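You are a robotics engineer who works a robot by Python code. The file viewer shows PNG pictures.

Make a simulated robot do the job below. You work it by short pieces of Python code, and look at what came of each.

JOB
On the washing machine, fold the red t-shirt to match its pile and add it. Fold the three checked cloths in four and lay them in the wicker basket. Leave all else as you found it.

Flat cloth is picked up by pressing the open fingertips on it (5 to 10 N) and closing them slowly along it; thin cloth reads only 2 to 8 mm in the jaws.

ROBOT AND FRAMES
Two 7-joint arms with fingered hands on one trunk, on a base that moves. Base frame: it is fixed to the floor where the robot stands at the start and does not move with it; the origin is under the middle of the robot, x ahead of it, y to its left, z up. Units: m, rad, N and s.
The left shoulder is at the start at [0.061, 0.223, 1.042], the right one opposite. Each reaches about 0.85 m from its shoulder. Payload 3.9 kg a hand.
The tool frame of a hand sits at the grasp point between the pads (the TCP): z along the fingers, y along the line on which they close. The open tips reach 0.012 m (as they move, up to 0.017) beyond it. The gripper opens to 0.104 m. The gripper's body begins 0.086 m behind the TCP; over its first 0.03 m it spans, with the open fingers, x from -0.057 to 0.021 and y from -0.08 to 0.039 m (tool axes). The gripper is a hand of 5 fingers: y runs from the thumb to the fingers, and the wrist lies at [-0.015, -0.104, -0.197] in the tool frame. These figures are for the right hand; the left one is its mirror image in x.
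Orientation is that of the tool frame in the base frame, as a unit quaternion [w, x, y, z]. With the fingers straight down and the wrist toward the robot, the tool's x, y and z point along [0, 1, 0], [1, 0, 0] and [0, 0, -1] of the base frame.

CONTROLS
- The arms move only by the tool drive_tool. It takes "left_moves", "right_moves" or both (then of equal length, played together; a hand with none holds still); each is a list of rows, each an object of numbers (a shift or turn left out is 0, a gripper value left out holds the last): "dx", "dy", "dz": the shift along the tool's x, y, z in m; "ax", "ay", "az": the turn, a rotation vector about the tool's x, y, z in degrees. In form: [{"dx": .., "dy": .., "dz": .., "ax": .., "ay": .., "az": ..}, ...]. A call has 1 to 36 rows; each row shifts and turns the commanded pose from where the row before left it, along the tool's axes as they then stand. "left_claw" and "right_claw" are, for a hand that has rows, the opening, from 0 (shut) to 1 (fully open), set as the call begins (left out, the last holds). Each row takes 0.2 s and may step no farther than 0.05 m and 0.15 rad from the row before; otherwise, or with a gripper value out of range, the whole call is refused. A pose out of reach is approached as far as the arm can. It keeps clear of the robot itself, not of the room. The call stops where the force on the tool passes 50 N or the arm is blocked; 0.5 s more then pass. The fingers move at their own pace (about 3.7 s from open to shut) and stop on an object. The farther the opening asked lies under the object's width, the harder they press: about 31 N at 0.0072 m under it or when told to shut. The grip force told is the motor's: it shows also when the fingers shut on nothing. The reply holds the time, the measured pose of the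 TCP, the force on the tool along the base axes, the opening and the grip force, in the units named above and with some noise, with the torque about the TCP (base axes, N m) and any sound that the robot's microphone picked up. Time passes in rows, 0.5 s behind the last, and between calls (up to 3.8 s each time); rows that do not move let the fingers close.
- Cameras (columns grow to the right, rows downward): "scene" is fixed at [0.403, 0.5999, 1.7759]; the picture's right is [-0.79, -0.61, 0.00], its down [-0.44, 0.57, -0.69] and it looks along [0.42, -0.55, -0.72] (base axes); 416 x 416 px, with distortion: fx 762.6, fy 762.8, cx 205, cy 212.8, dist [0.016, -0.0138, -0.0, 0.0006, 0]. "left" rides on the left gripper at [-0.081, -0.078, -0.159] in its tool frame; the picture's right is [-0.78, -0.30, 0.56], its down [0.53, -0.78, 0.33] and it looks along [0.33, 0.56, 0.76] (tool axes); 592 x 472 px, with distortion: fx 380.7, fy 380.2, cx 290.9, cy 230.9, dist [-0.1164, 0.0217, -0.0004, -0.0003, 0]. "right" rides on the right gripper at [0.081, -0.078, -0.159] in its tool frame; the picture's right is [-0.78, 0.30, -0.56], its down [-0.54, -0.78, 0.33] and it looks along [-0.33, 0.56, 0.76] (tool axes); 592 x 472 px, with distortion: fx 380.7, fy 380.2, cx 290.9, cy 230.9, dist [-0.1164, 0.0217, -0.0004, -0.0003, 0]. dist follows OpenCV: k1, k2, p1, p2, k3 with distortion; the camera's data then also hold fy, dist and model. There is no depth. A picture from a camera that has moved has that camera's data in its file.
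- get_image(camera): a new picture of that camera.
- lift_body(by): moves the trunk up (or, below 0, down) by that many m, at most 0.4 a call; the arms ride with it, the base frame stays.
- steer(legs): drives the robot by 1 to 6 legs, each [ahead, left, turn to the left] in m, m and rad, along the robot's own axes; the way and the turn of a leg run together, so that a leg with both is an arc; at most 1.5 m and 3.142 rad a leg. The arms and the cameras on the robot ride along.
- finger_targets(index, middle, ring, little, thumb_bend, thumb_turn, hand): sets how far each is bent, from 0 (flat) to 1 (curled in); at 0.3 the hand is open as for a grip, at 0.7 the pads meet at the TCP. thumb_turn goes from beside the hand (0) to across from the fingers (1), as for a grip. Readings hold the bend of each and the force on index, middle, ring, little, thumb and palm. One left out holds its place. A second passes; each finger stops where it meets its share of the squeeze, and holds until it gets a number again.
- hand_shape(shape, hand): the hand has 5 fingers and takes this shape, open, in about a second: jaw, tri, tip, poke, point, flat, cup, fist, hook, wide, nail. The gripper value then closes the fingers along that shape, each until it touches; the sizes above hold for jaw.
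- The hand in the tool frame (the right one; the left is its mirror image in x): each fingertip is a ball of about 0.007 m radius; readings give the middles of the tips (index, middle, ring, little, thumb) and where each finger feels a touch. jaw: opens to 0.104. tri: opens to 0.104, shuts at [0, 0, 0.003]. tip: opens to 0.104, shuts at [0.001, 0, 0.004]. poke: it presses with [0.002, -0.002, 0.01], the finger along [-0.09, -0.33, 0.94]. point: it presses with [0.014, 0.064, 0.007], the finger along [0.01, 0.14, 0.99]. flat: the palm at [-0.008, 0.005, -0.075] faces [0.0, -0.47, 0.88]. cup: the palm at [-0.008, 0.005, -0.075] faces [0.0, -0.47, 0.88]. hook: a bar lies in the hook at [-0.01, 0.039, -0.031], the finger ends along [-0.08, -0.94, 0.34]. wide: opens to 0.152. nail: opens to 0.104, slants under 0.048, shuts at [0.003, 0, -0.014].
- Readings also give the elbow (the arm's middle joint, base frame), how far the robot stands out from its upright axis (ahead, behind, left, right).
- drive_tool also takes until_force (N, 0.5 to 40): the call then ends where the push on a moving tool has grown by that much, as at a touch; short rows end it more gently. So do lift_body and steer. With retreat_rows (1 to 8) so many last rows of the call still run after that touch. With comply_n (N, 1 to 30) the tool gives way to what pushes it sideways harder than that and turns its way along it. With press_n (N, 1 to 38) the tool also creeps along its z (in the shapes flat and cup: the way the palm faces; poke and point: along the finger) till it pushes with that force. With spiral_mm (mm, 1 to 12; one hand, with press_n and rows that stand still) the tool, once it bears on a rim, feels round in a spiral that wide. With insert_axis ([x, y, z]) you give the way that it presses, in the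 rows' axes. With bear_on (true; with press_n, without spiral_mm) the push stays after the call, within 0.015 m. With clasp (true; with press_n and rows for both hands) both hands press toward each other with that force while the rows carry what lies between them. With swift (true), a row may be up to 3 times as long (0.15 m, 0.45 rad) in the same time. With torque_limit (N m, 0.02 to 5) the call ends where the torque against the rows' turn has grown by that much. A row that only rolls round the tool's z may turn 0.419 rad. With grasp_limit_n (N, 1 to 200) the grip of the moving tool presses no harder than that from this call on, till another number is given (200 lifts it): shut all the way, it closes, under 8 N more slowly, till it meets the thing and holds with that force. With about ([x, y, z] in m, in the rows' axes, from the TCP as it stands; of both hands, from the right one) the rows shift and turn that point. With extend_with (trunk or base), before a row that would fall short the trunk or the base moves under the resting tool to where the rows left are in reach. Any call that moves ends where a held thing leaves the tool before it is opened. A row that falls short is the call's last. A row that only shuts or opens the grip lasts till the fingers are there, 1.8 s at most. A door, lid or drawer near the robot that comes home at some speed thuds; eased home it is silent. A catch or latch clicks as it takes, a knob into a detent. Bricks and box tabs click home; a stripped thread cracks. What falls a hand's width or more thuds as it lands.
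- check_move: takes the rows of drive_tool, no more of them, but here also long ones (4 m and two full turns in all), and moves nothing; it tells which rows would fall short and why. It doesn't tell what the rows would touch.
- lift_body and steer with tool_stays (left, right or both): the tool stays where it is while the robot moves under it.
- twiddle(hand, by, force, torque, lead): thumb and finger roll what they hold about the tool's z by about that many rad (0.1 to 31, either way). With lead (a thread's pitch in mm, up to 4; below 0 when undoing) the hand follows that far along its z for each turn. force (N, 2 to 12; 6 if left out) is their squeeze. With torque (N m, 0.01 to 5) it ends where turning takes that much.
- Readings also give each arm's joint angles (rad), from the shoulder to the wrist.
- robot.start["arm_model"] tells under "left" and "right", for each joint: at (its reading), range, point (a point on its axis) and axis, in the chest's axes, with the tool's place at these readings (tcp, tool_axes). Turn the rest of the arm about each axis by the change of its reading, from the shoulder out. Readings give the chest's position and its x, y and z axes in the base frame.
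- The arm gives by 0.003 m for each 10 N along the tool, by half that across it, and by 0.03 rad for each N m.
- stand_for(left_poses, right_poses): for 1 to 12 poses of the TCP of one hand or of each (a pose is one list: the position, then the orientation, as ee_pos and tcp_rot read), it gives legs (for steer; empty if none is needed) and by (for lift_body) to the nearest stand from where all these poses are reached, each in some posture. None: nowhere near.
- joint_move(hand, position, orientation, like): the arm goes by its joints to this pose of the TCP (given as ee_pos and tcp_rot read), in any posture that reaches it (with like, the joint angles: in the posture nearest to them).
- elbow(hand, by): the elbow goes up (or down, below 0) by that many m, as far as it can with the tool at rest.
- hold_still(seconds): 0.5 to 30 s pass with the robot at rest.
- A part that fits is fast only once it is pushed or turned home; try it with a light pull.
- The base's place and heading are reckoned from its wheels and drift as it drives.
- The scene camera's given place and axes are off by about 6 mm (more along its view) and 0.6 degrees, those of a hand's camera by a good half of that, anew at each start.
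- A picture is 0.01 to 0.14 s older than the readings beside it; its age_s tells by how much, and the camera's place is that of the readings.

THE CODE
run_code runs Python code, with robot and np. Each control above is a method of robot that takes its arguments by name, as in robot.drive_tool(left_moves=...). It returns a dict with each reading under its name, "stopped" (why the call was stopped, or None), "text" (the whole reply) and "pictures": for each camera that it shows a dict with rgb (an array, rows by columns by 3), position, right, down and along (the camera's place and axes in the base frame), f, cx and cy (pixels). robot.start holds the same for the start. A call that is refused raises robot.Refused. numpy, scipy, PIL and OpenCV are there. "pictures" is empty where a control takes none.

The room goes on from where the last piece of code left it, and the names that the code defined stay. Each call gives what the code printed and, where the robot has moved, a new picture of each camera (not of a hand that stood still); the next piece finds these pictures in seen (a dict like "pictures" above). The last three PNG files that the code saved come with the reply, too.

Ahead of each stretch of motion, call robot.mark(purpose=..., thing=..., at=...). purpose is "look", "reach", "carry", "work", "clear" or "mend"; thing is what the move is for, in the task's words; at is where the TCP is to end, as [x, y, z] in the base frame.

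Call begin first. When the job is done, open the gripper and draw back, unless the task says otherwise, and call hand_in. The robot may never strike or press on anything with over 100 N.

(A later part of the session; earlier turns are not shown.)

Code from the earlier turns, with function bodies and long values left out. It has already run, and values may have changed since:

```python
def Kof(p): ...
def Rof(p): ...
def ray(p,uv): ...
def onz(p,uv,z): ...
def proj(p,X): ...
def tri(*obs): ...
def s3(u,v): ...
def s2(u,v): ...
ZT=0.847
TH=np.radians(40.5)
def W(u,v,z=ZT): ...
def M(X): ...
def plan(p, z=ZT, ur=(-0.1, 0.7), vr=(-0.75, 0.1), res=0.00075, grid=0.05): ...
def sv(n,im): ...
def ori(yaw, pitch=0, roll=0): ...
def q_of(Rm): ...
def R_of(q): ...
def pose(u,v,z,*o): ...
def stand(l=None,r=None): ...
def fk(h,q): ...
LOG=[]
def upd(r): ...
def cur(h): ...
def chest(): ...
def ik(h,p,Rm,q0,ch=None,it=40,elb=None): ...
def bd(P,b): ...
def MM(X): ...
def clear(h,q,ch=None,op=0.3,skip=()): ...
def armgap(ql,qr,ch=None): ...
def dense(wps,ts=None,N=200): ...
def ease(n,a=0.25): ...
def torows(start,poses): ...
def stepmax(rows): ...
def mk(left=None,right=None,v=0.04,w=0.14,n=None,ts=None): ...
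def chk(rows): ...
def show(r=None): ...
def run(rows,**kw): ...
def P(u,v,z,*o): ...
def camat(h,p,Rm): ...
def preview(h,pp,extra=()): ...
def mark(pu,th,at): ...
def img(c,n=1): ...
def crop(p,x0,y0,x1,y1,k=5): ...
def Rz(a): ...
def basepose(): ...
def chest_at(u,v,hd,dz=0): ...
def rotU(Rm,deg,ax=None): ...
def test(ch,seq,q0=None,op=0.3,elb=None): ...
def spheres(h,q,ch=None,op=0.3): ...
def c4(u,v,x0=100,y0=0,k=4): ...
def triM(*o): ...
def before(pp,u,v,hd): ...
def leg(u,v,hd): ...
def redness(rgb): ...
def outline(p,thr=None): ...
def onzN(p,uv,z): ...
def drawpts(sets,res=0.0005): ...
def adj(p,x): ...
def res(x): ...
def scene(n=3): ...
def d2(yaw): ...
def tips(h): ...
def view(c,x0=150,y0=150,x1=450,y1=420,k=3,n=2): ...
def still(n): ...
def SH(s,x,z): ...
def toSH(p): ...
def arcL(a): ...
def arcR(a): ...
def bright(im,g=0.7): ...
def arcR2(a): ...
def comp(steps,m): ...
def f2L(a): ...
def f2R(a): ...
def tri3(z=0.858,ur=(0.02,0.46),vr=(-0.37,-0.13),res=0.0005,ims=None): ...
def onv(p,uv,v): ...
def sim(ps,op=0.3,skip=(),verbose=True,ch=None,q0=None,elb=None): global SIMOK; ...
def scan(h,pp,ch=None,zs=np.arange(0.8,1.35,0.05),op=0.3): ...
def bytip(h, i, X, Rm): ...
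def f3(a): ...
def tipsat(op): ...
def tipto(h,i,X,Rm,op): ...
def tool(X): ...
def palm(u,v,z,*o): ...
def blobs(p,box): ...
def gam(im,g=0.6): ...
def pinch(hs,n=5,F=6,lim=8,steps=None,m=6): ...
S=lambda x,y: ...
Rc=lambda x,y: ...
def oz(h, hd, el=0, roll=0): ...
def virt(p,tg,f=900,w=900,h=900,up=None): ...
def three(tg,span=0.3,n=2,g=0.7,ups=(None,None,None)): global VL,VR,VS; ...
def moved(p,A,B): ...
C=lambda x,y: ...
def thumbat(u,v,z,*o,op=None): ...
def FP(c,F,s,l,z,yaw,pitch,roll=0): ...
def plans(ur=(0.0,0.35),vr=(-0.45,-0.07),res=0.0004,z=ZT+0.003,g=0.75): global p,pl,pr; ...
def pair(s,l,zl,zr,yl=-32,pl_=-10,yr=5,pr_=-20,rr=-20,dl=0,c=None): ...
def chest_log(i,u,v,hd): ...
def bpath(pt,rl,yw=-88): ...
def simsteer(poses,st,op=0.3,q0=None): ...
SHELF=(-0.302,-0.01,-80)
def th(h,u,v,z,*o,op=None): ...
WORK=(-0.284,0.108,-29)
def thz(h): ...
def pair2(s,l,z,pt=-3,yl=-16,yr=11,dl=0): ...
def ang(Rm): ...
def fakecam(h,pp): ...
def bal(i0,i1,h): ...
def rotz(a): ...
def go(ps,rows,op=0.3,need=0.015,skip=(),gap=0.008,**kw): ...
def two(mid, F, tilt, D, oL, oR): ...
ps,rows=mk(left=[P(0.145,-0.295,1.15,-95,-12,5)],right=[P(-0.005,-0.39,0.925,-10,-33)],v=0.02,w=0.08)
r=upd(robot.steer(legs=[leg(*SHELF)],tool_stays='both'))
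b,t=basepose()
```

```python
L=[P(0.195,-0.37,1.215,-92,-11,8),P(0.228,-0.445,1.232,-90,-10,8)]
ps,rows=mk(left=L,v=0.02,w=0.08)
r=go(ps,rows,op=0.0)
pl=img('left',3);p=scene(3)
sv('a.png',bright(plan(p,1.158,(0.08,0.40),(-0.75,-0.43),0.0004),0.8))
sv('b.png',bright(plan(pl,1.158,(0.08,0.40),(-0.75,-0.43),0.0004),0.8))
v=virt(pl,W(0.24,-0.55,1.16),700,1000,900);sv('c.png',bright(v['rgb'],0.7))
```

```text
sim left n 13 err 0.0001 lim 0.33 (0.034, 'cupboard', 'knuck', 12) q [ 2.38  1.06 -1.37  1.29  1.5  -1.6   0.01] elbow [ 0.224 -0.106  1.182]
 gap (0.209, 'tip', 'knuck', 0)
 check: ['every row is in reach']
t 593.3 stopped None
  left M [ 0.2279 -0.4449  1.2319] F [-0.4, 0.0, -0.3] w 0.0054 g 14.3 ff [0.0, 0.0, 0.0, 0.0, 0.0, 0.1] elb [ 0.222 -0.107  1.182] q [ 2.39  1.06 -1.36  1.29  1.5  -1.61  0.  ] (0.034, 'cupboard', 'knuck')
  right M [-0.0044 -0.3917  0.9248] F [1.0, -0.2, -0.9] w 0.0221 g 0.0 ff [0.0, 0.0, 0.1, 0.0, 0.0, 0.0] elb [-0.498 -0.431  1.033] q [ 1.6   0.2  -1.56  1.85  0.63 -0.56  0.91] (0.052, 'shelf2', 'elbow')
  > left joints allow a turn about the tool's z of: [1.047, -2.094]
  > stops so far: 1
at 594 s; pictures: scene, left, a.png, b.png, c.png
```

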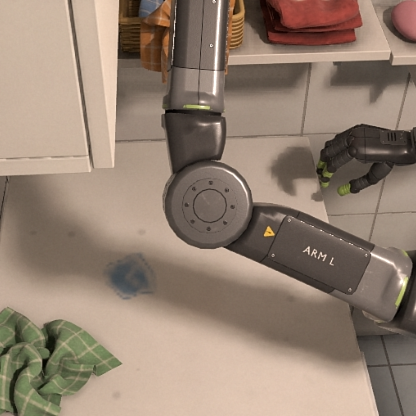

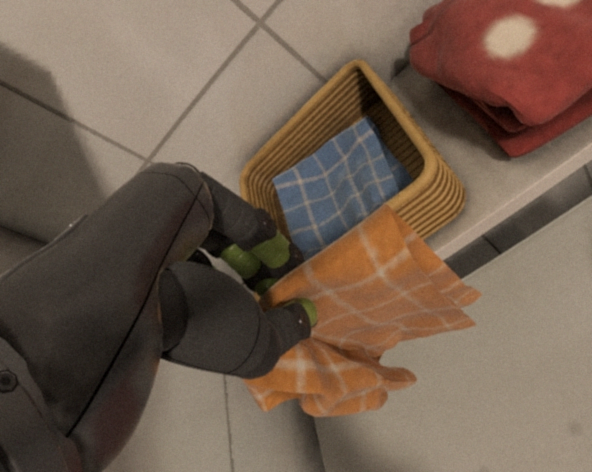

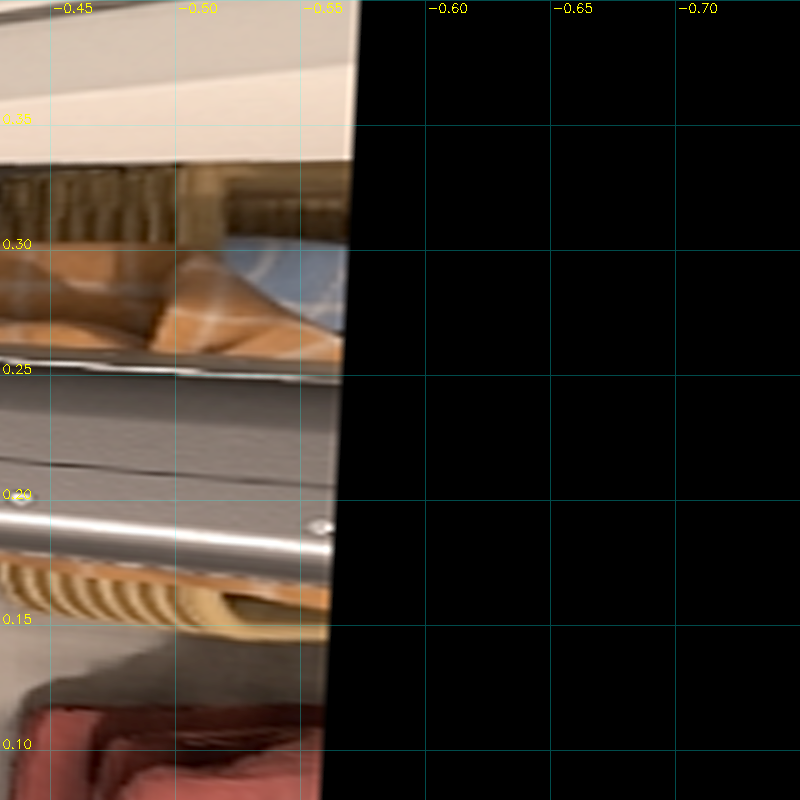

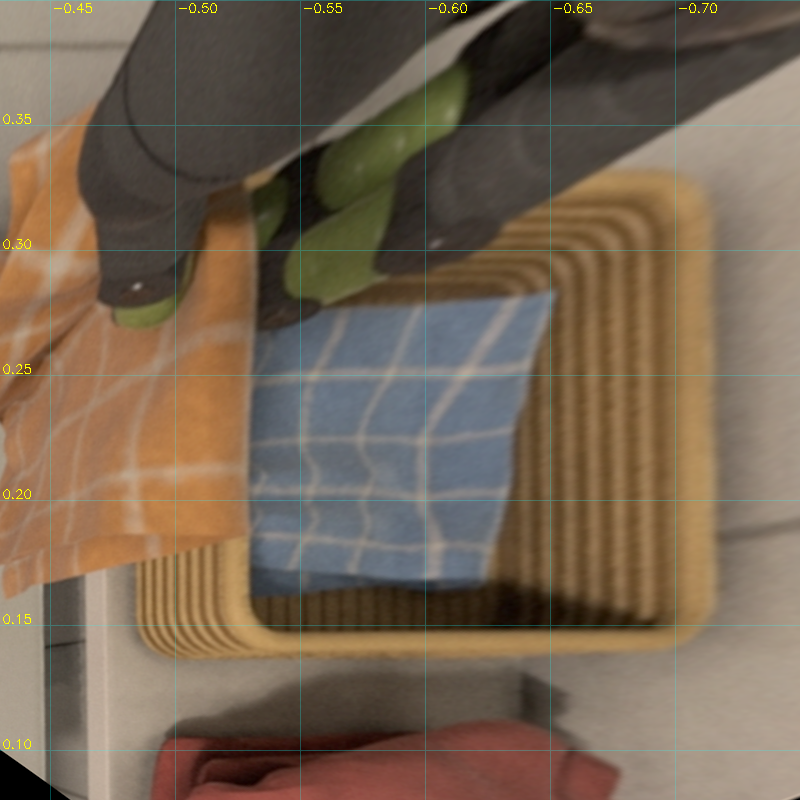

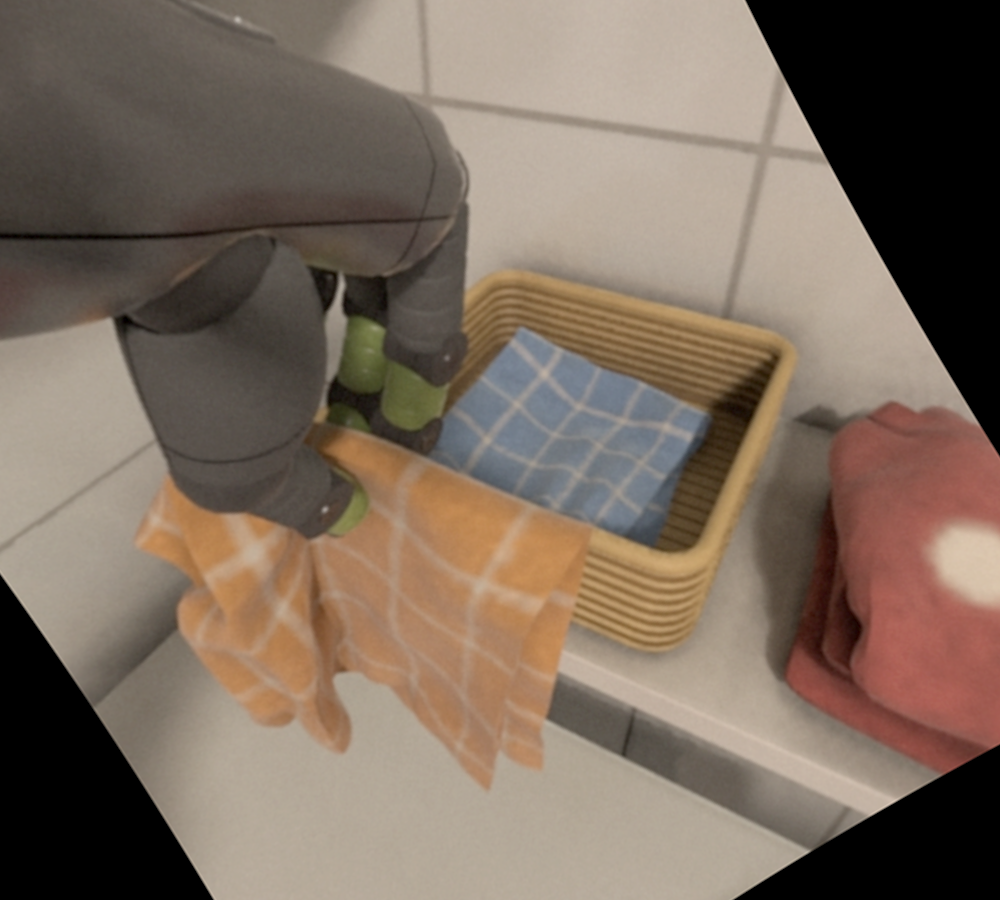

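```python
L=[P(0.235,-0.535,1.223,-90,-12,8),P(0.238,-0.60,1.198,-90,-14,7),P(0.238,-0.642,1.171,-90,-14,7),P(0.238,-0.655,1.153,-90,-14,6)]
ps,rows=mk(left=L,v=0.014,w=0.06)
r=go(ps,rows,op=0.0,need=0.008)
pl=img('left',3);p=scene(3)
v=virt(p,W(0.24,-0.56,1.14),3600,1000,700);sv('a.png',bright(v['rgb'],0.7))
sv('b.png',bright(plan(pl,1.135,(0.10,0.38),(-0.75,-0.47),0.0003),0.8))
```

```text
sim left n 22 err 0.0002 lim 0.41 (0.023, 'cupboard', 'knuck', 12) q [ 2.11  0.56 -1.37  0.45  1.51 -1.17 -0.33] elbow [ 0.13  -0.255  1.183]
 gap (0.16, 'upper', 'cam', 21)
 check: ['every row is in reach']
t 599.2 stopped None
  left M [ 0.2363 -0.6553  1.1543] F [-0.3, -0.1, -0.2] w 0.0051 g 13.9 ff [0.0, 0.0, 0.1, 0.0, 0.0, 0.0] elb [ 0.133 -0.252  1.182] q [ 2.11  0.58 -1.34  0.5   1.47 -1.18 -0.3 ] (0.012, 'bk_wall', 'tip')
  right M [-0.0043 -0.3919  0.9247] F [1.0, -0.4, -1.2] w 0.0221 g 0.1 ff [0.1, 0.0, 0.0, 0.0, 0.1, 0.0] elb [-0.497 -0.431  1.033] q [ 1.6   0.2  -1.56  1.85  0.63 -0.56  0.91] (0.051, 'shelf2', 'elbow')
  > left joints allow a turn about the tool's z of: [0.0, -1.222]
  > stops so far: 1
at 599 s; pictures: scene, left, a.png, b.png
```

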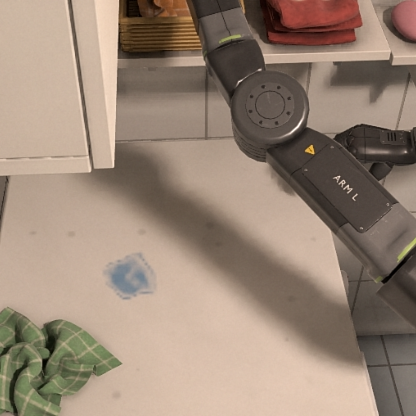

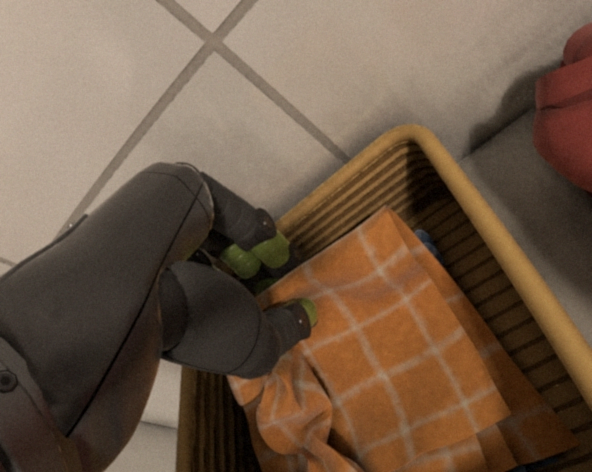

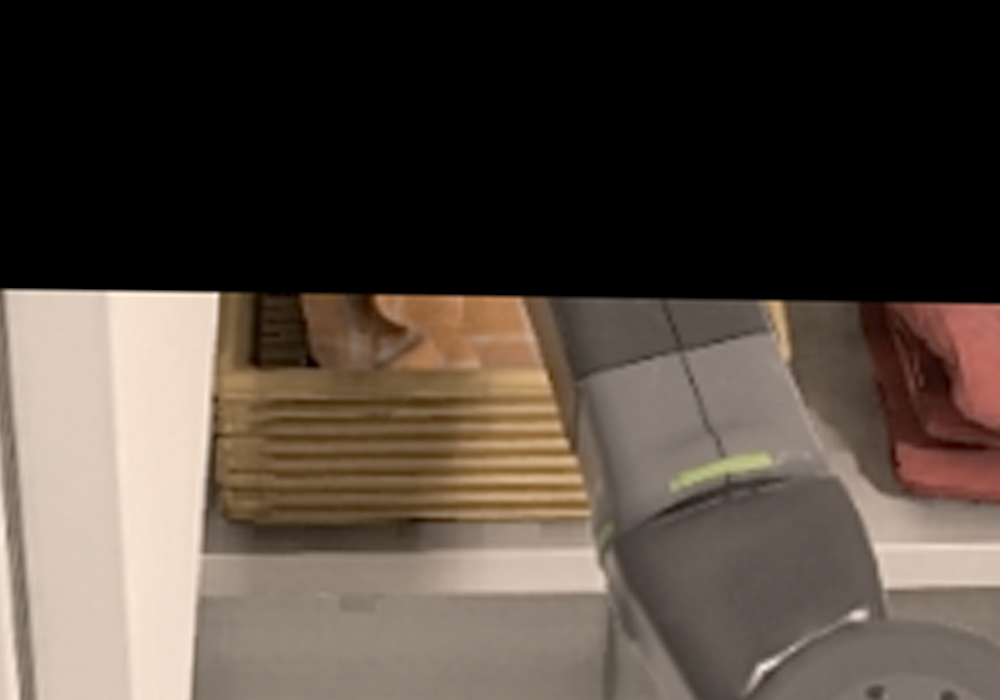

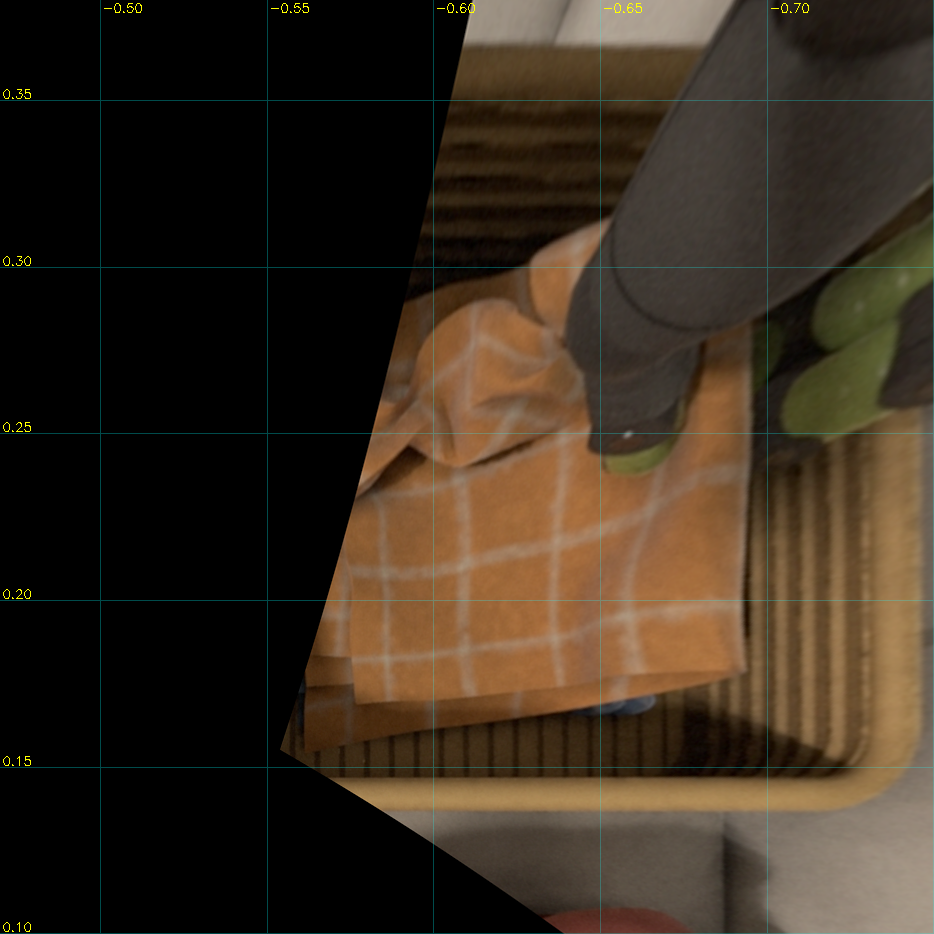

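```python
ps,rows=mk(left=[P(0.238,-0.651,1.139,-90,-16,6)],v=0.006)
r=go(ps,rows,op=0.0,need=0.003,until_force=3)
mark('clear','orange checked cloth',W(0.225,-0.52,1.245))
r=run({'left':still(3)},left_claw=0.15);show(r)
L=[P(0.238,-0.658,1.146,-90,-21,7),P(0.238,-0.665,1.161,-90,-26,8),P(0.236,-0.664,1.186,-90,-28,9),P(0.225,-0.605,1.228,-90,-20,9),P(0.225,-0.52,1.245,-88,-10,8)]
ps,rows=mk(left=L,v=0.014,w=0.05,ts=[0,1,2,3,4.6,6.2])
r=go(ps,rows,op=0.15,need=0.002)
pl=img('left',3);p=scene(3)
v=virt(p,W(0.24,-0.56,1.14),3600,1000,700);sv('a.png',bright(v['rgb'],0.7))
sv('b.png',bright(plan(pl,1.135,(0.10,0.38),(-0.75,-0.47),0.0003),0.8))
```

```text
sim left n 4 err 0.0001 lim 0.49 (0.02, 'bk_wall', 'fing', 3) q [ 2.06  0.68 -1.33  0.68  1.46 -1.13 -0.22] elbow [ 0.16  -0.236  1.162]
 gap (0.162, 'upper', 'cam', 0)
 check: ['every row is in reach']
t 600.5 stopped None
  left M [ 0.2377 -0.6509  1.1384] F [0.0, -0.4, 0.0] w 0.0051 g 14.3 ff [0.1, 0.0, 0.1, 0.1, 0.1, 0.0] elb [ 0.162 -0.231  1.165] q [ 2.07  0.7  -1.38  0.71  1.49 -1.11 -0.19] (0.016, 'bk_wall', 'tip')
  right M [-0.0042 -0.3925  0.9249] F [0.8, -0.5, -0.7] w 0.0221 g 0.2 ff [0.0, 0.0, 0.0, 0.0, 0.0, 0.0] elb [-0.498 -0.431  1.034] q [ 1.6   0.2  -1.56  1.85  0.62 -0.56  0.91] (0.052, 'shelf2', 'elbow')
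  > left joints allow a turn about the tool's z of: [0.175, -1.396]
  > stops so far: 1
t 602.0 stopped None
  left M [ 0.2377 -0.6505  1.1386] F [-0.2, -0.2, 0.0] w 0.015 g 0.2 ff [0.1, 0.0, 0.0, 0.0, 0.0, 0.0] elb [ 0.162 -0.231  1.165] q [ 2.07  0.7  -1.38  0.71  1.49 -1.12 -0.19] (0.017, 'bk_wall', 'tip')
  right M [-0.0043 -0.3919  0.9247] F [1.0, -0.7, -1.1] w 0.0221 g 0.1 ff [0.0, 0.0, 0.1, 0.0, 0.0, 0.0] elb [-0.498 -0.431  1.033] q [ 1.6   0.2  -1.56  1.85  0.62 -0.56  0.91] (0.052, 'shelf2', 'elbow')
  > left joints allow a turn about the tool's z of: [0.175, -1.396]
  > stops so far: 1
 sim left n 31 err 0.0002 lim 0.49 (0.008, 'bk_wall', 'tip', 10) q [ 2.35  0.84 -1.41  0.97  1.45 -1.51 -0.05] elbow [ 0.187 -0.165  1.212]
 gap (0.169, 'upper', 'cam', 0)
 check: ['every row is in reach']
t 608.6 stopped None
  left M [ 0.2257 -0.5206  1.2454] F [0.1, -0.3, 0.0] w 0.015 g 0.1 ff [0.0, 0.1, 0.0, 0.0, 0.1, 0.1] elb [ 0.183 -0.167  1.212] q [ 2.35  0.83 -1.39  0.96  1.44 -1.53 -0.07] (0.036, 'cupboard', 'fing')
  right M [-0.0044 -0.3919  0.9247] F [1.0, -0.7, -1.0] w 0.0221 g 0.0 ff [0.0, 0.1, 0.1, 0.0, 0.0, 0.0] elb [-0.498 -0.431  1.033] q [ 1.6   0.2  -1.56  1.85  0.63 -0.56  0.91] (0.052, 'shelf2', 'elbow')
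  > left joints allow a turn about the tool's z of: [0.524, -1.92]
  > stops so far: 1
at 609 s; pictures: scene, left, a.png, b.png
```

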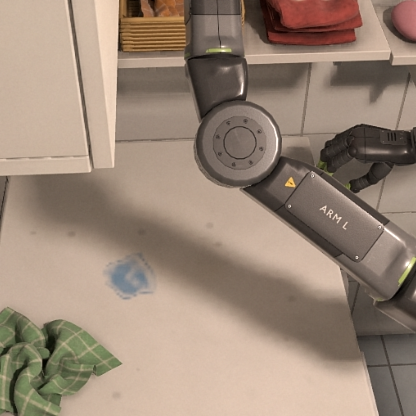

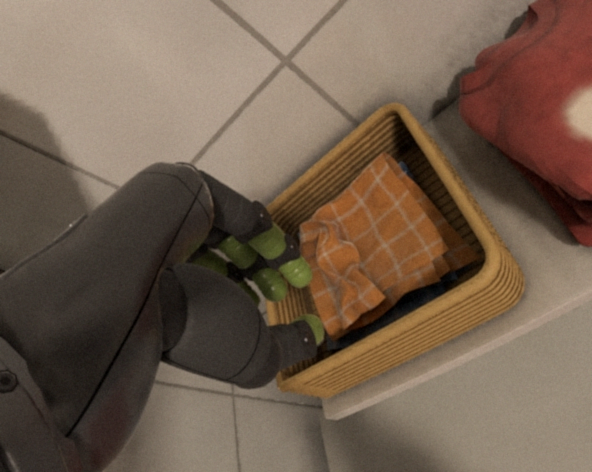

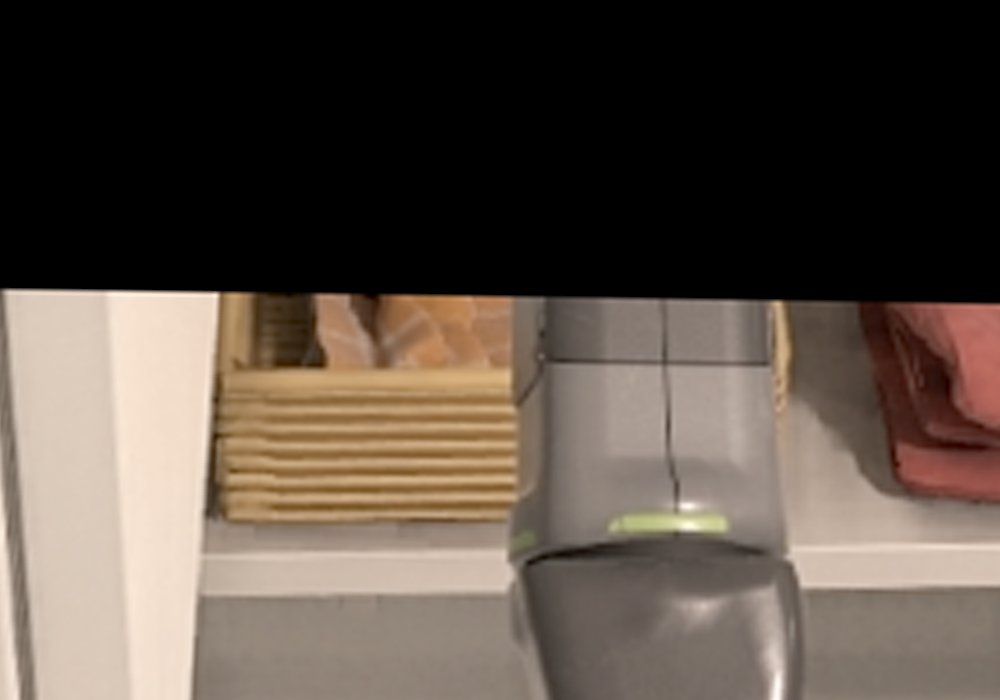

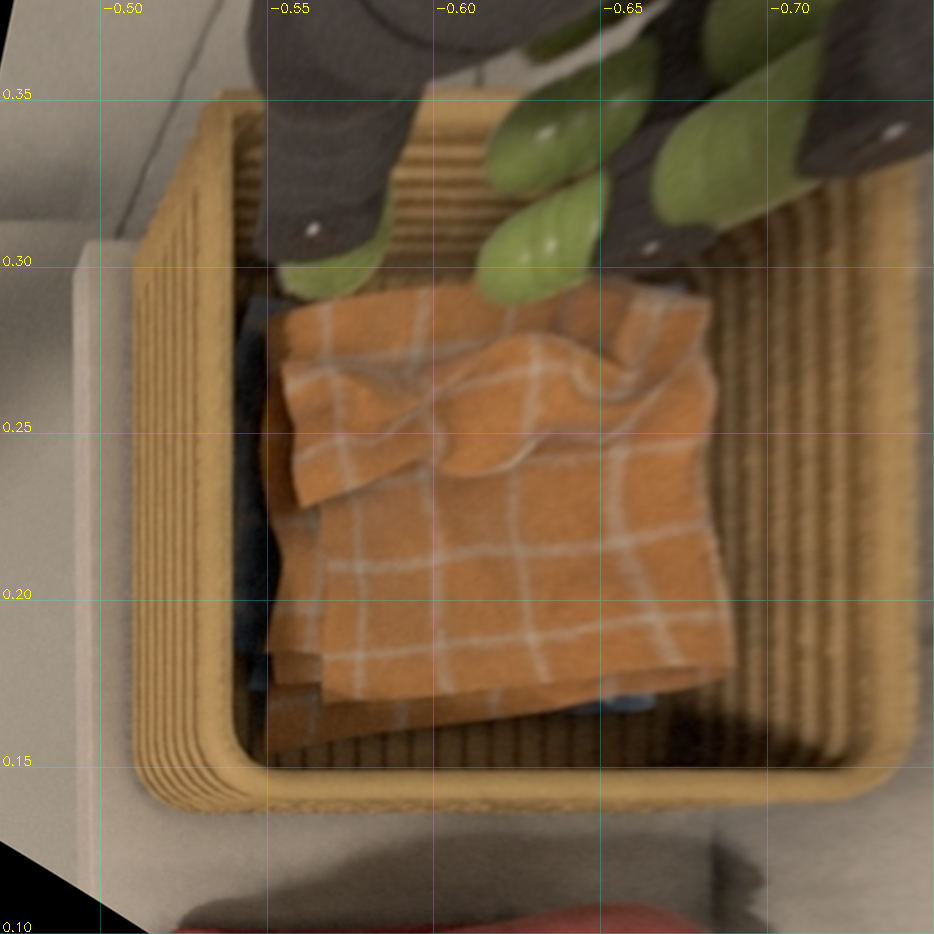

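```python
V1=virt(img('left',4),W(0.235,-0.615,1.135),1500,1000,900);sv('a.png',bright(V1['rgb'],0.7))
ps,rows=mk(left=[P(0.225,-0.43,1.222,-86,-13,6)],v=0.02,w=0.08)
r=go(ps,rows,op=0.15)
V2=virt(img('left',4),W(0.235,-0.615,1.135),1800,1000,900);sv('b.png',bright(V2['rgb'],0.7))
p=scene(3);v=virt(p,W(0.24,-0.56,1.14),3600,1000,700);sv('c.png',bright(v['rgb'],0.7))
```

```text
sim left n 6 err 0.0001 lim 0.43 (0.034, 'cupboard', 'knuck', 3) q [ 2.37  1.15 -1.34  1.43  1.48 -1.58  0.14] elbow [ 0.235 -0.087  1.163]
 gap (0.194, 'upper', 'cam', 0)
 check: ['every row is in reach']
t 610.7 stopped None
  left M [ 0.2248 -0.4299  1.2219] F [0.1, -0.2, -0.1] w 0.015 g 0.1 ff [0.0, 0.1, 0.0, 0.1, 0.0, 0.0] elb [ 0.234 -0.085  1.165] q [ 2.37  1.16 -1.35  1.44  1.48 -1.57  0.14] (0.034, 'cupboard', 'knuck')
  right M [-0.0044 -0.3919  0.9248] F [1.0, -0.6, -0.9] w 0.0221 g 0.0 ff [0.0, 0.1, 0.0, 0.0, 0.1, 0.0] elb [-0.498 -0.431  1.034] q [ 1.6   0.2  -1.57  1.84  0.63 -0.56  0.91] (0.053, 'shelf2', 'elbow')
  > left joints allow a turn about the tool's z of: [1.222, -2.094]
  > stops so far: 1
at 611 s; pictures: scene, left, a.png, b.png, c.png
```

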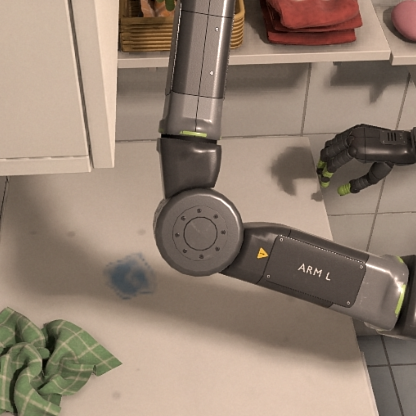

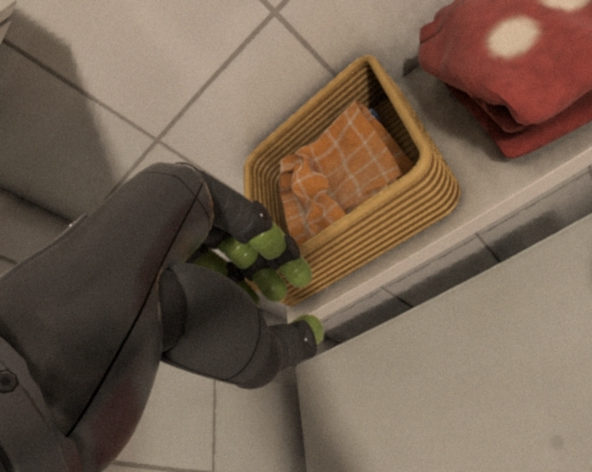

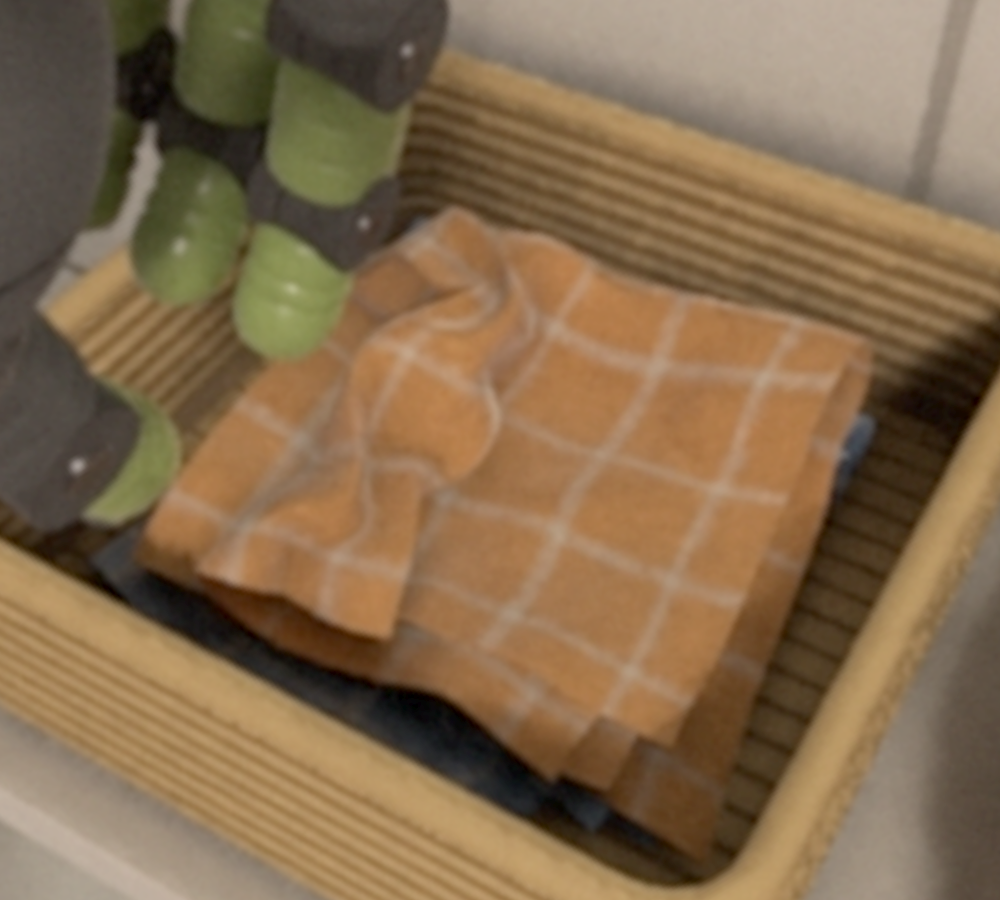

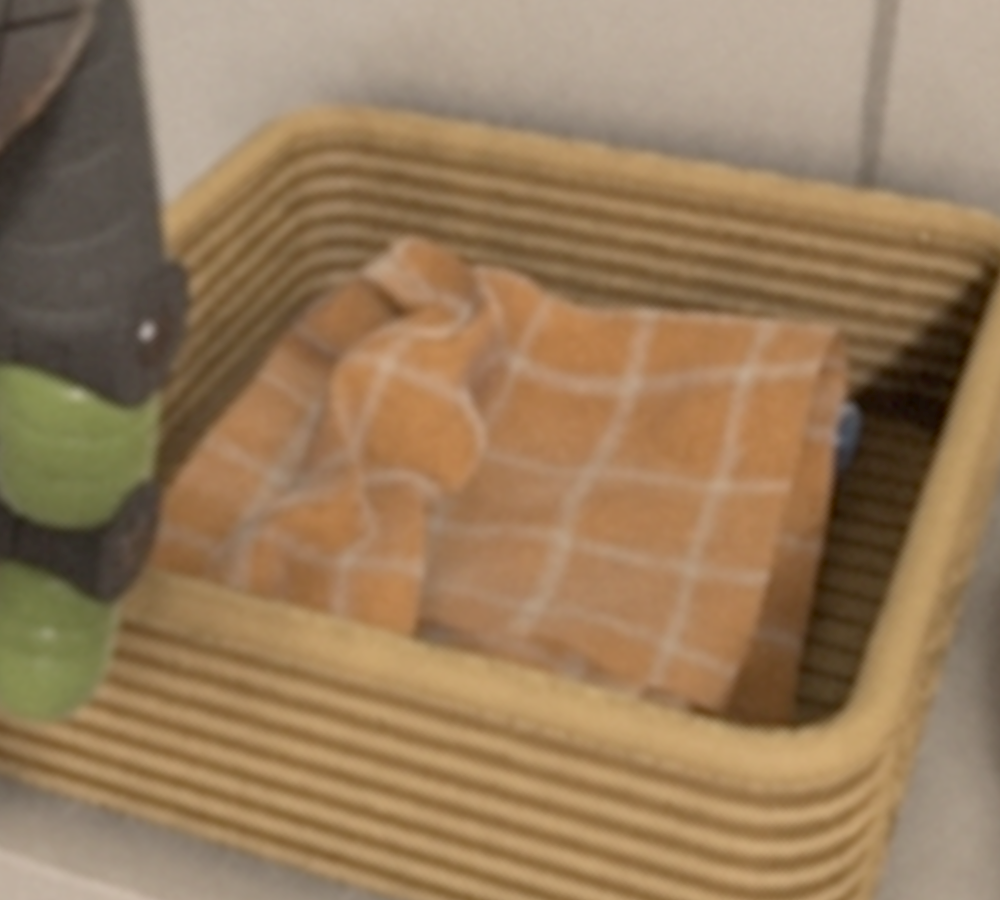

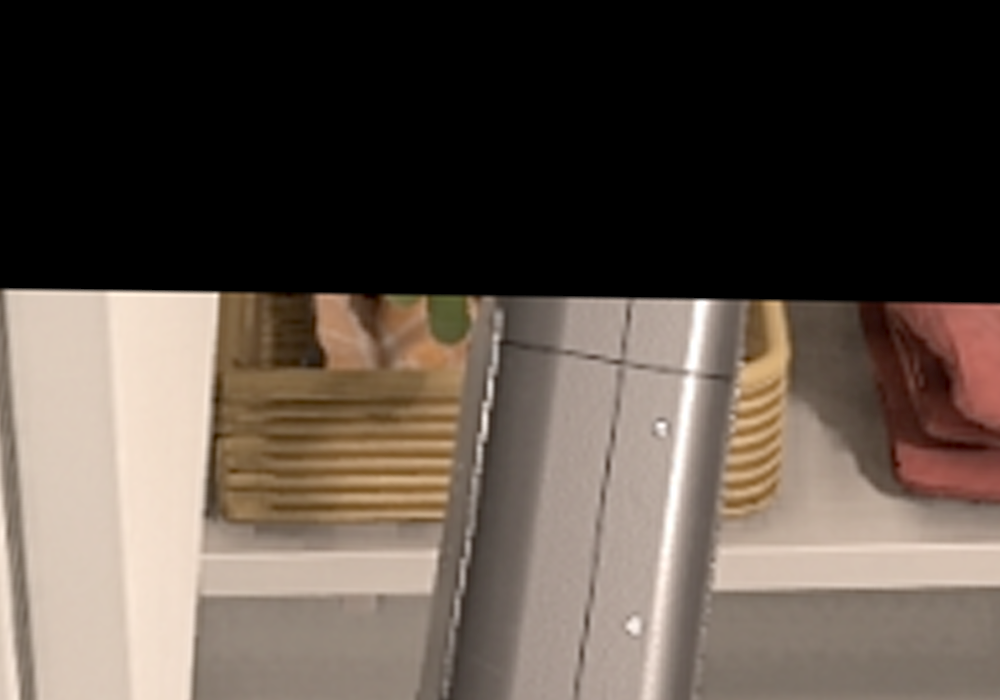

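```python
for nm,a,b in[('ruffle x',(405,349),(386,364)),('ruffle2',(362,462),(362,477)),('ruffle3',(335,558),(348,562)),('ruffle lobe',(495,410),(482,428)),('flat',(560,527),(567,540)),('flat2',(598,456),(598,470)),('far',(657,369),(630,380)),('far2',(762,380),(745,373)),('cornerC',(455,208),(408,238)),('topcorner',(672,745),(720,708)),('bottom fold',(250,405),(225,447))]:
    print(nm,triM((V1,a),(V2,b)))
```

```text
ruffle x (array([ 0.2644, -0.6226,  1.1449]), [0.0, 0.0])
ruffle2 (array([ 0.259 , -0.5973,  1.1338]), [0.0005, 0.0005])
ruffle3 (array([ 0.2509, -0.5744,  1.1303]), [0.0, 0.0])
ruffle lobe (array([ 0.2458, -0.6309,  1.1279]), [0.0001, 0.0001])
flat (array([ 0.2217, -0.6201,  1.1116]), [0.0003, 0.0003])
flat2 (array([ 0.2216, -0.6383,  1.1185]), [0.0007, 0.0007])
far (array([ 0.2219, -0.665 ,  1.1255]), [0.0008, 0.0008])
far2 (array([ 0.1962, -0.6679,  1.132 ]), [0.0004, 0.0004])
cornerC (array([ 0.2773, -0.6639,  1.1522]), [0.0003, 0.0003])
topcorner (array([ 0.1751, -0.5818,  1.111 ]), [0.0009, 0.0009])
bottom fold (array([ 0.2941, -0.602 ,  1.1292]), [0.0004, 0.0004])
at 611 s; pictures: none, as the robot has not moved
```

```python
p=scene(8)
sv('a.png',bright(plan(p,ZT+0.008,(0.29,0.59),(-0.28,0.04),0.0003),0.7))
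v=virt(p,W(0.45,-0.11,0.86),4200,1100,1000);sv('b.png',bright(v['rgb'],0.7))
print(M(np.array(p['position'])))
```

```text
[0.2616 0.4983 1.7749]
at 611 s; pictures: a.png, b.png
```

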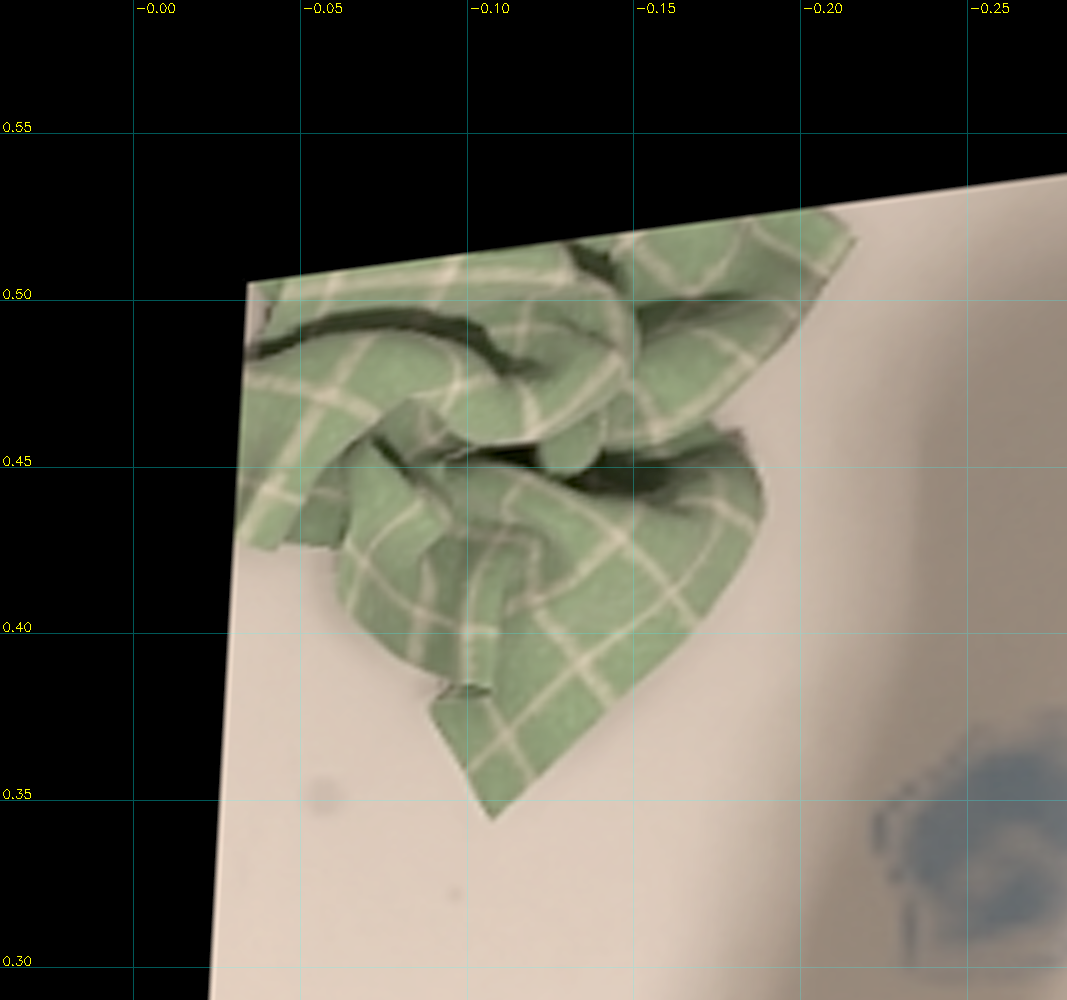

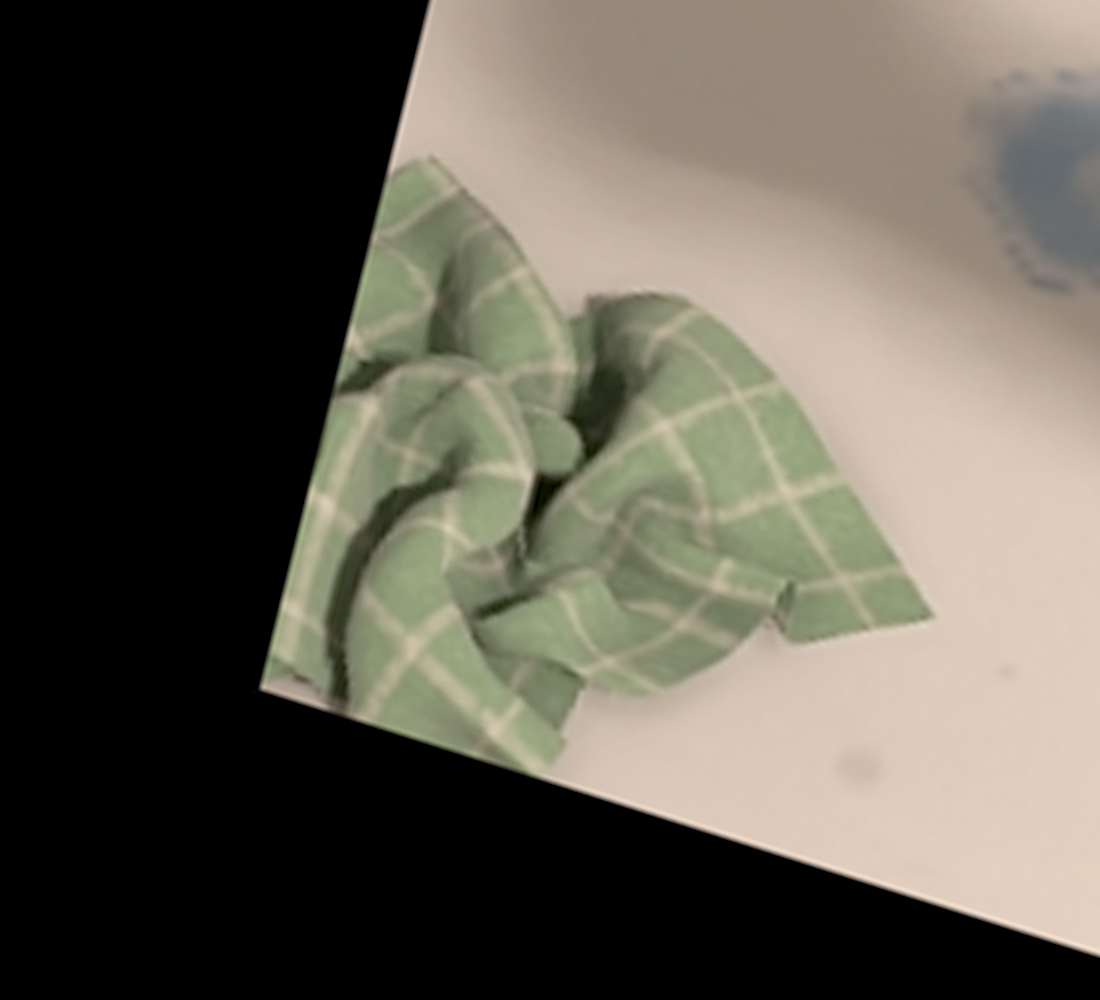

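```python
OP=0.42
qW={h:LOG[116][h+'_joint angles'] for h in('left','right')}
for st in[WORK,(-0.284,0.108,-20),(-0.275,0.12,-24)]:
    ch=chest_at(*st);print(st)
    for oR in[(10,-40),(25,-40),(25,-50),(40,-45)]:
        for oL in[(-50,-35)]:
            test(ch,[{'left':th('left',0.435,-0.035,0.8565,*oL),'right':th('right',0.362,-0.112,0.8565,*oR)}],q0=qW,op=0.42)
```

```text
(-0.284, 0.108, -29)
 l e0.000 (0.036, 'machine', 'thumbbase') q[ 1.4  0.8 -1.4  1.4  0.7 -0.3  0.8] el[0.18 0.37 1.  ] | r e0.000 (0.032, 'machine', 'thumbbase') q[ 1.3  0.1 -1.2  1.2  0.3 -0.4  0.8] el[-0.1  -0.28  0.94] | (0.05, 'fing', 'tip')
 l e0.000 (0.036, 'machine', 'thumbbase') q[ 1.4  0.8 -1.4  1.4  0.7 -0.3  0.8] el[0.18 0.37 1.  ] | r e0.000 (0.032, 'machine', 'thumbbase') q[ 1.7  0.1 -1.9  1.1  1.1  0.1  0.5] el[-0.08 -0.29  1.05] | (0.049, 'fing', 'tip')
 l e0.000 (0.036, 'machine', 'thumbbase') q[ 1.4  0.8 -1.4  1.4  0.7 -0.3  0.8] el[0.18 0.37 1.  ] | r e0.000 (0.023, 'machine', 'thumbbase') q[ 1.4  0.2 -1.5  1.1  0.6  0.1  0.7] el[-0.1  -0.3   0.97] | (0.052, 'fing', 'tip')
 l e0.000 (0.036, 'machine', 'thumbbase') q[ 1.4  0.8 -1.4  1.4  0.7 -0.3  0.8] el[0.18 0.37 1.  ] | r e0.000 (0.028, 'machine', 'thumbbase') q[ 1.7  0.  -2.3  0.8  1.   0.6  1. ] el[-0.06 -0.26  1.07] | (0.049, 'fing', 'tip')
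(-0.284, 0.108, -20)
 l e0.000 (0.036, 'machine', 'thumbbase') q[ 1.5  0.6 -1.5  1.2  0.8 -0.3  0.6] el[0.16 0.36 1.01] | r e0.000 (0.032, 'machine', 'thumbbase') q[ 1.2  0.3 -1.1  1.4  0.3 -0.5  0.8] el[-0.08 -0.3   0.93] | (0.05, 'fing', 'tip')
 l e0.000 (0.036, 'machine', 'thumbbase') q[ 1.5  0.6 -1.5  1.2  0.8 -0.3  0.6] el[0.16 0.36 1.01] | r e0.000 (0.032, 'machine', 'thumbbase') q[ 1.5  0.4 -1.5  1.3  0.9 -0.1  0.5] el[-0.07 -0.33  1.  ] | (0.049, 'fing', 'tip')
 l e0.000 (0.036, 'machine', 'thumbbase') q[ 1.5  0.6 -1.5  1.2  0.8 -0.3  0.6] el[0.16 0.36 1.01] | r e0.000 (0.023, 'machine', 'thumbbase') q[ 1.3  0.4 -1.3  1.3  0.5 -0.   0.7] el[-0.09 -0.33  0.94] | (0.052, 'fing', 'tip')
 l e0.000 (0.036, 'machine', 'thumbbase') q[ 1.5  0.6 -1.5  1.2  0.8 -0.3  0.6] el[0.16 0.36 1.01] | r e0.000 (0.028, 'machine', 'thumbbase') q[ 1.8  0.3 -2.2  1.1  1.   0.5  0.8] el[-0.04 -0.31  1.07] | (0.049, 'fing', 'tip')
(-0.275, 0.12, -24)
 l e0.000 (0.036, 'machine', 'thumbbase') q[ 1.4  0.7 -1.4  1.4  0.7 -0.3  0.7] el[0.18 0.37 1.  ] | r e0.000 (0.032, 'machine', 'thumbbase') q[ 1.2  0.3 -1.2  1.4  0.3 -0.5  0.8] el[-0.09 -0.29  0.93] | (0.05, 'fing', 'tip')
 l e0.000 (0.036, 'machine', 'thumbbase') q[ 1.4  0.7 -1.4  1.4  0.7 -0.3  0.7] el[0.18 0.37 1.  ] | r e0.000 (0.032, 'machine', 'thumbbase') q[ 1.6  0.4 -1.7  1.2  1.  -0.   0.5] el[-0.08 -0.32  1.02] | (0.049, 'fing', 'tip')
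 l e0.000 (0.036, 'machine', 'thumbbase') q[ 1.4  0.7 -1.4  1.4  0.7 -0.3  0.7] el[0.18 0.37 1.  ] | r e0.000 (0.023, 'machine', 'thumbbase') q[ 1.3  0.4 -1.4  1.2  0.5  0.   0.7] el[-0.1  -0.32  0.96] | (0.052, 'fing', 'tip')
 l e0.000 (0.036, 'machine', 'thumbbase') q[ 1.4  0.7 -1.4  1.4  0.7 -0.3  0.7] el[0.18 0.37 1.  ] | r e0.000 (0.028, 'machine', 'thumbbase') q[ 1.8  0.2 -2.2  1.   1.   0.6  0.9] el[-0.05 -0.29  1.08] | (0.049, 'fing', 'tip')
at 611 s; pictures: none, as the robot has not moved
```

```python
mark('reach','green checked cloth',W(0.45,-0.05,0.88))
ps,rows=mk(left=[P(0.24,-0.29,1.09,-75,-22,0)],v=0.03,w=0.1)
r=go(ps,rows,op=0.42,left_claw=0.42)
simsteer({'left':cur('left'),'right':cur('right')},WORK,op=0.42)
r=upd(robot.steer(legs=[leg(*WORK)],tool_stays='both'));show(r)
b,t=basepose();print(M(b),np.degrees(t-TH))
```

```text
sim left n 9 err 0.0002 lim 0.38 (0.032, 'cupboard', 'knuck', 1) q [ 2.3   1.87 -1.38  2.13  1.49 -1.33  0.33] elbow [0.228 0.101 1.029]
 gap (0.219, 'upper', 'cam', 0)
 check: ['every row is in reach']
t 613.0 stopped None
  left M [ 0.2401 -0.29    1.0908] F [-0.2, -0.6, -0.2] w 0.0428 g 0.1 ff [0.0, 0.1, 0.0, 0.0, 0.0, 0.0] elb [0.227 0.098 1.028] q [ 2.33  1.87 -1.4   2.13  1.48 -1.34  0.33] (0.071, 'cupboard', 'fore')
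  right M [-0.0046 -0.3915  0.9249] F [1.0, -0.6, -1.1] w 0.0221 g 0.1 ff [0.0, 0.0, 0.1, 0.1, 0.1, 0.0] elb [-0.499 -0.43   1.034] q [ 1.6   0.2  -1.57  1.84  0.63 -0.56  0.9 ] (0.054, 'shelf2', 'elbow')
  > left joints allow a turn about the tool's z of: [1.92, -1.047]
  > stops so far: 1
 l e0.000 (0.071, 'cupboard', 'fore') q[ 2.3  1.9 -1.4  2.1  1.5 -1.3  0.3] el[0.23 0.1  1.03] | r e0.000 (0.054, 'shelf2', 'elbow') q[ 1.6  0.2 -1.6  1.8  0.6 -0.5  0.9] el[-0.5  -0.43  1.03] | (0.257, 'upper', 'cam')
 l e0.000 (0.071, 'cupboard', 'fore') q[ 2.2  1.5 -1.6  2.   1.4 -1.1  0.5] el[0.24 0.15 1.1 ] | r e0.000 (0.041, 'shelf2', 'elbow') q[ 1.6  0.5 -1.5  2.   0.6 -0.6  0.9] el[-0.49 -0.44  1.03] | (0.26, 'tip', 'fing')
 l e0.000 (0.071, 'cupboard', 'fore') q[ 2.2  1.1 -1.6  1.8  1.4 -0.9  0.5] el[0.24 0.17 1.15] | r e0.000 (0.038, 'shelf2', 'elbow') q[ 1.5  0.8 -1.5  2.1  0.6 -0.6  1. ] el[-0.49 -0.45  1.03] | (0.26, 'tip', 'fing')
 l e0.000 (0.071, 'cupboard', 'fore') q[ 2.1  0.6 -1.6  1.5  1.5 -0.8  0.5] el[0.21 0.17 1.17] | r e0.000 (0.049, 'shelf2', 'elbow') q[ 1.5  1.2 -1.5  2.2  0.6 -0.5  1. ] el[-0.5  -0.43  1.05] | (0.26, 'tip', 'fing')
 l e0.000 (0.071, 'cupboard', 'fore') q[ 2.   0.2 -1.5  1.2  1.6 -0.8  0.3] el[0.16 0.17 1.17] | r e0.000 (0.081, 'shelf2', 'elbow') q[ 1.5  1.6 -1.5  2.3  0.6 -0.4  1. ] el[-0.5  -0.4   1.07] | (0.26, 'tip', 'fing')
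t 621.4 stopped None
  left M [ 0.2433 -0.2855  1.0905] F [0.7, -0.5, -0.2] w 0.0428 g 0.0 ff [0.0, 0.0, 0.0, 0.0, 0.0, 0.0] elb [0.164 0.175 1.164] q [ 2.    0.22 -1.5   1.17  1.56 -0.79  0.25] (0.069, 'cupboard', 'fore')
  right M [-0.0001 -0.3894  0.9249] F [1.2, 0.9, -0.7] w 0.0221 g 0.1 ff [0.0, 0.0, 0.0, 0.0, 0.1, 0.0] elb [-0.494 -0.408  1.07 ] q [ 1.41  1.6  -1.4   2.28  0.59 -0.41  0.98] (0.074, 'shelf2', 'elbow')
  > stops so far: 1
[-0.2832  0.1072  0.    ] -28.467886302252715
at 621 s; pictures: scene, right, left
```

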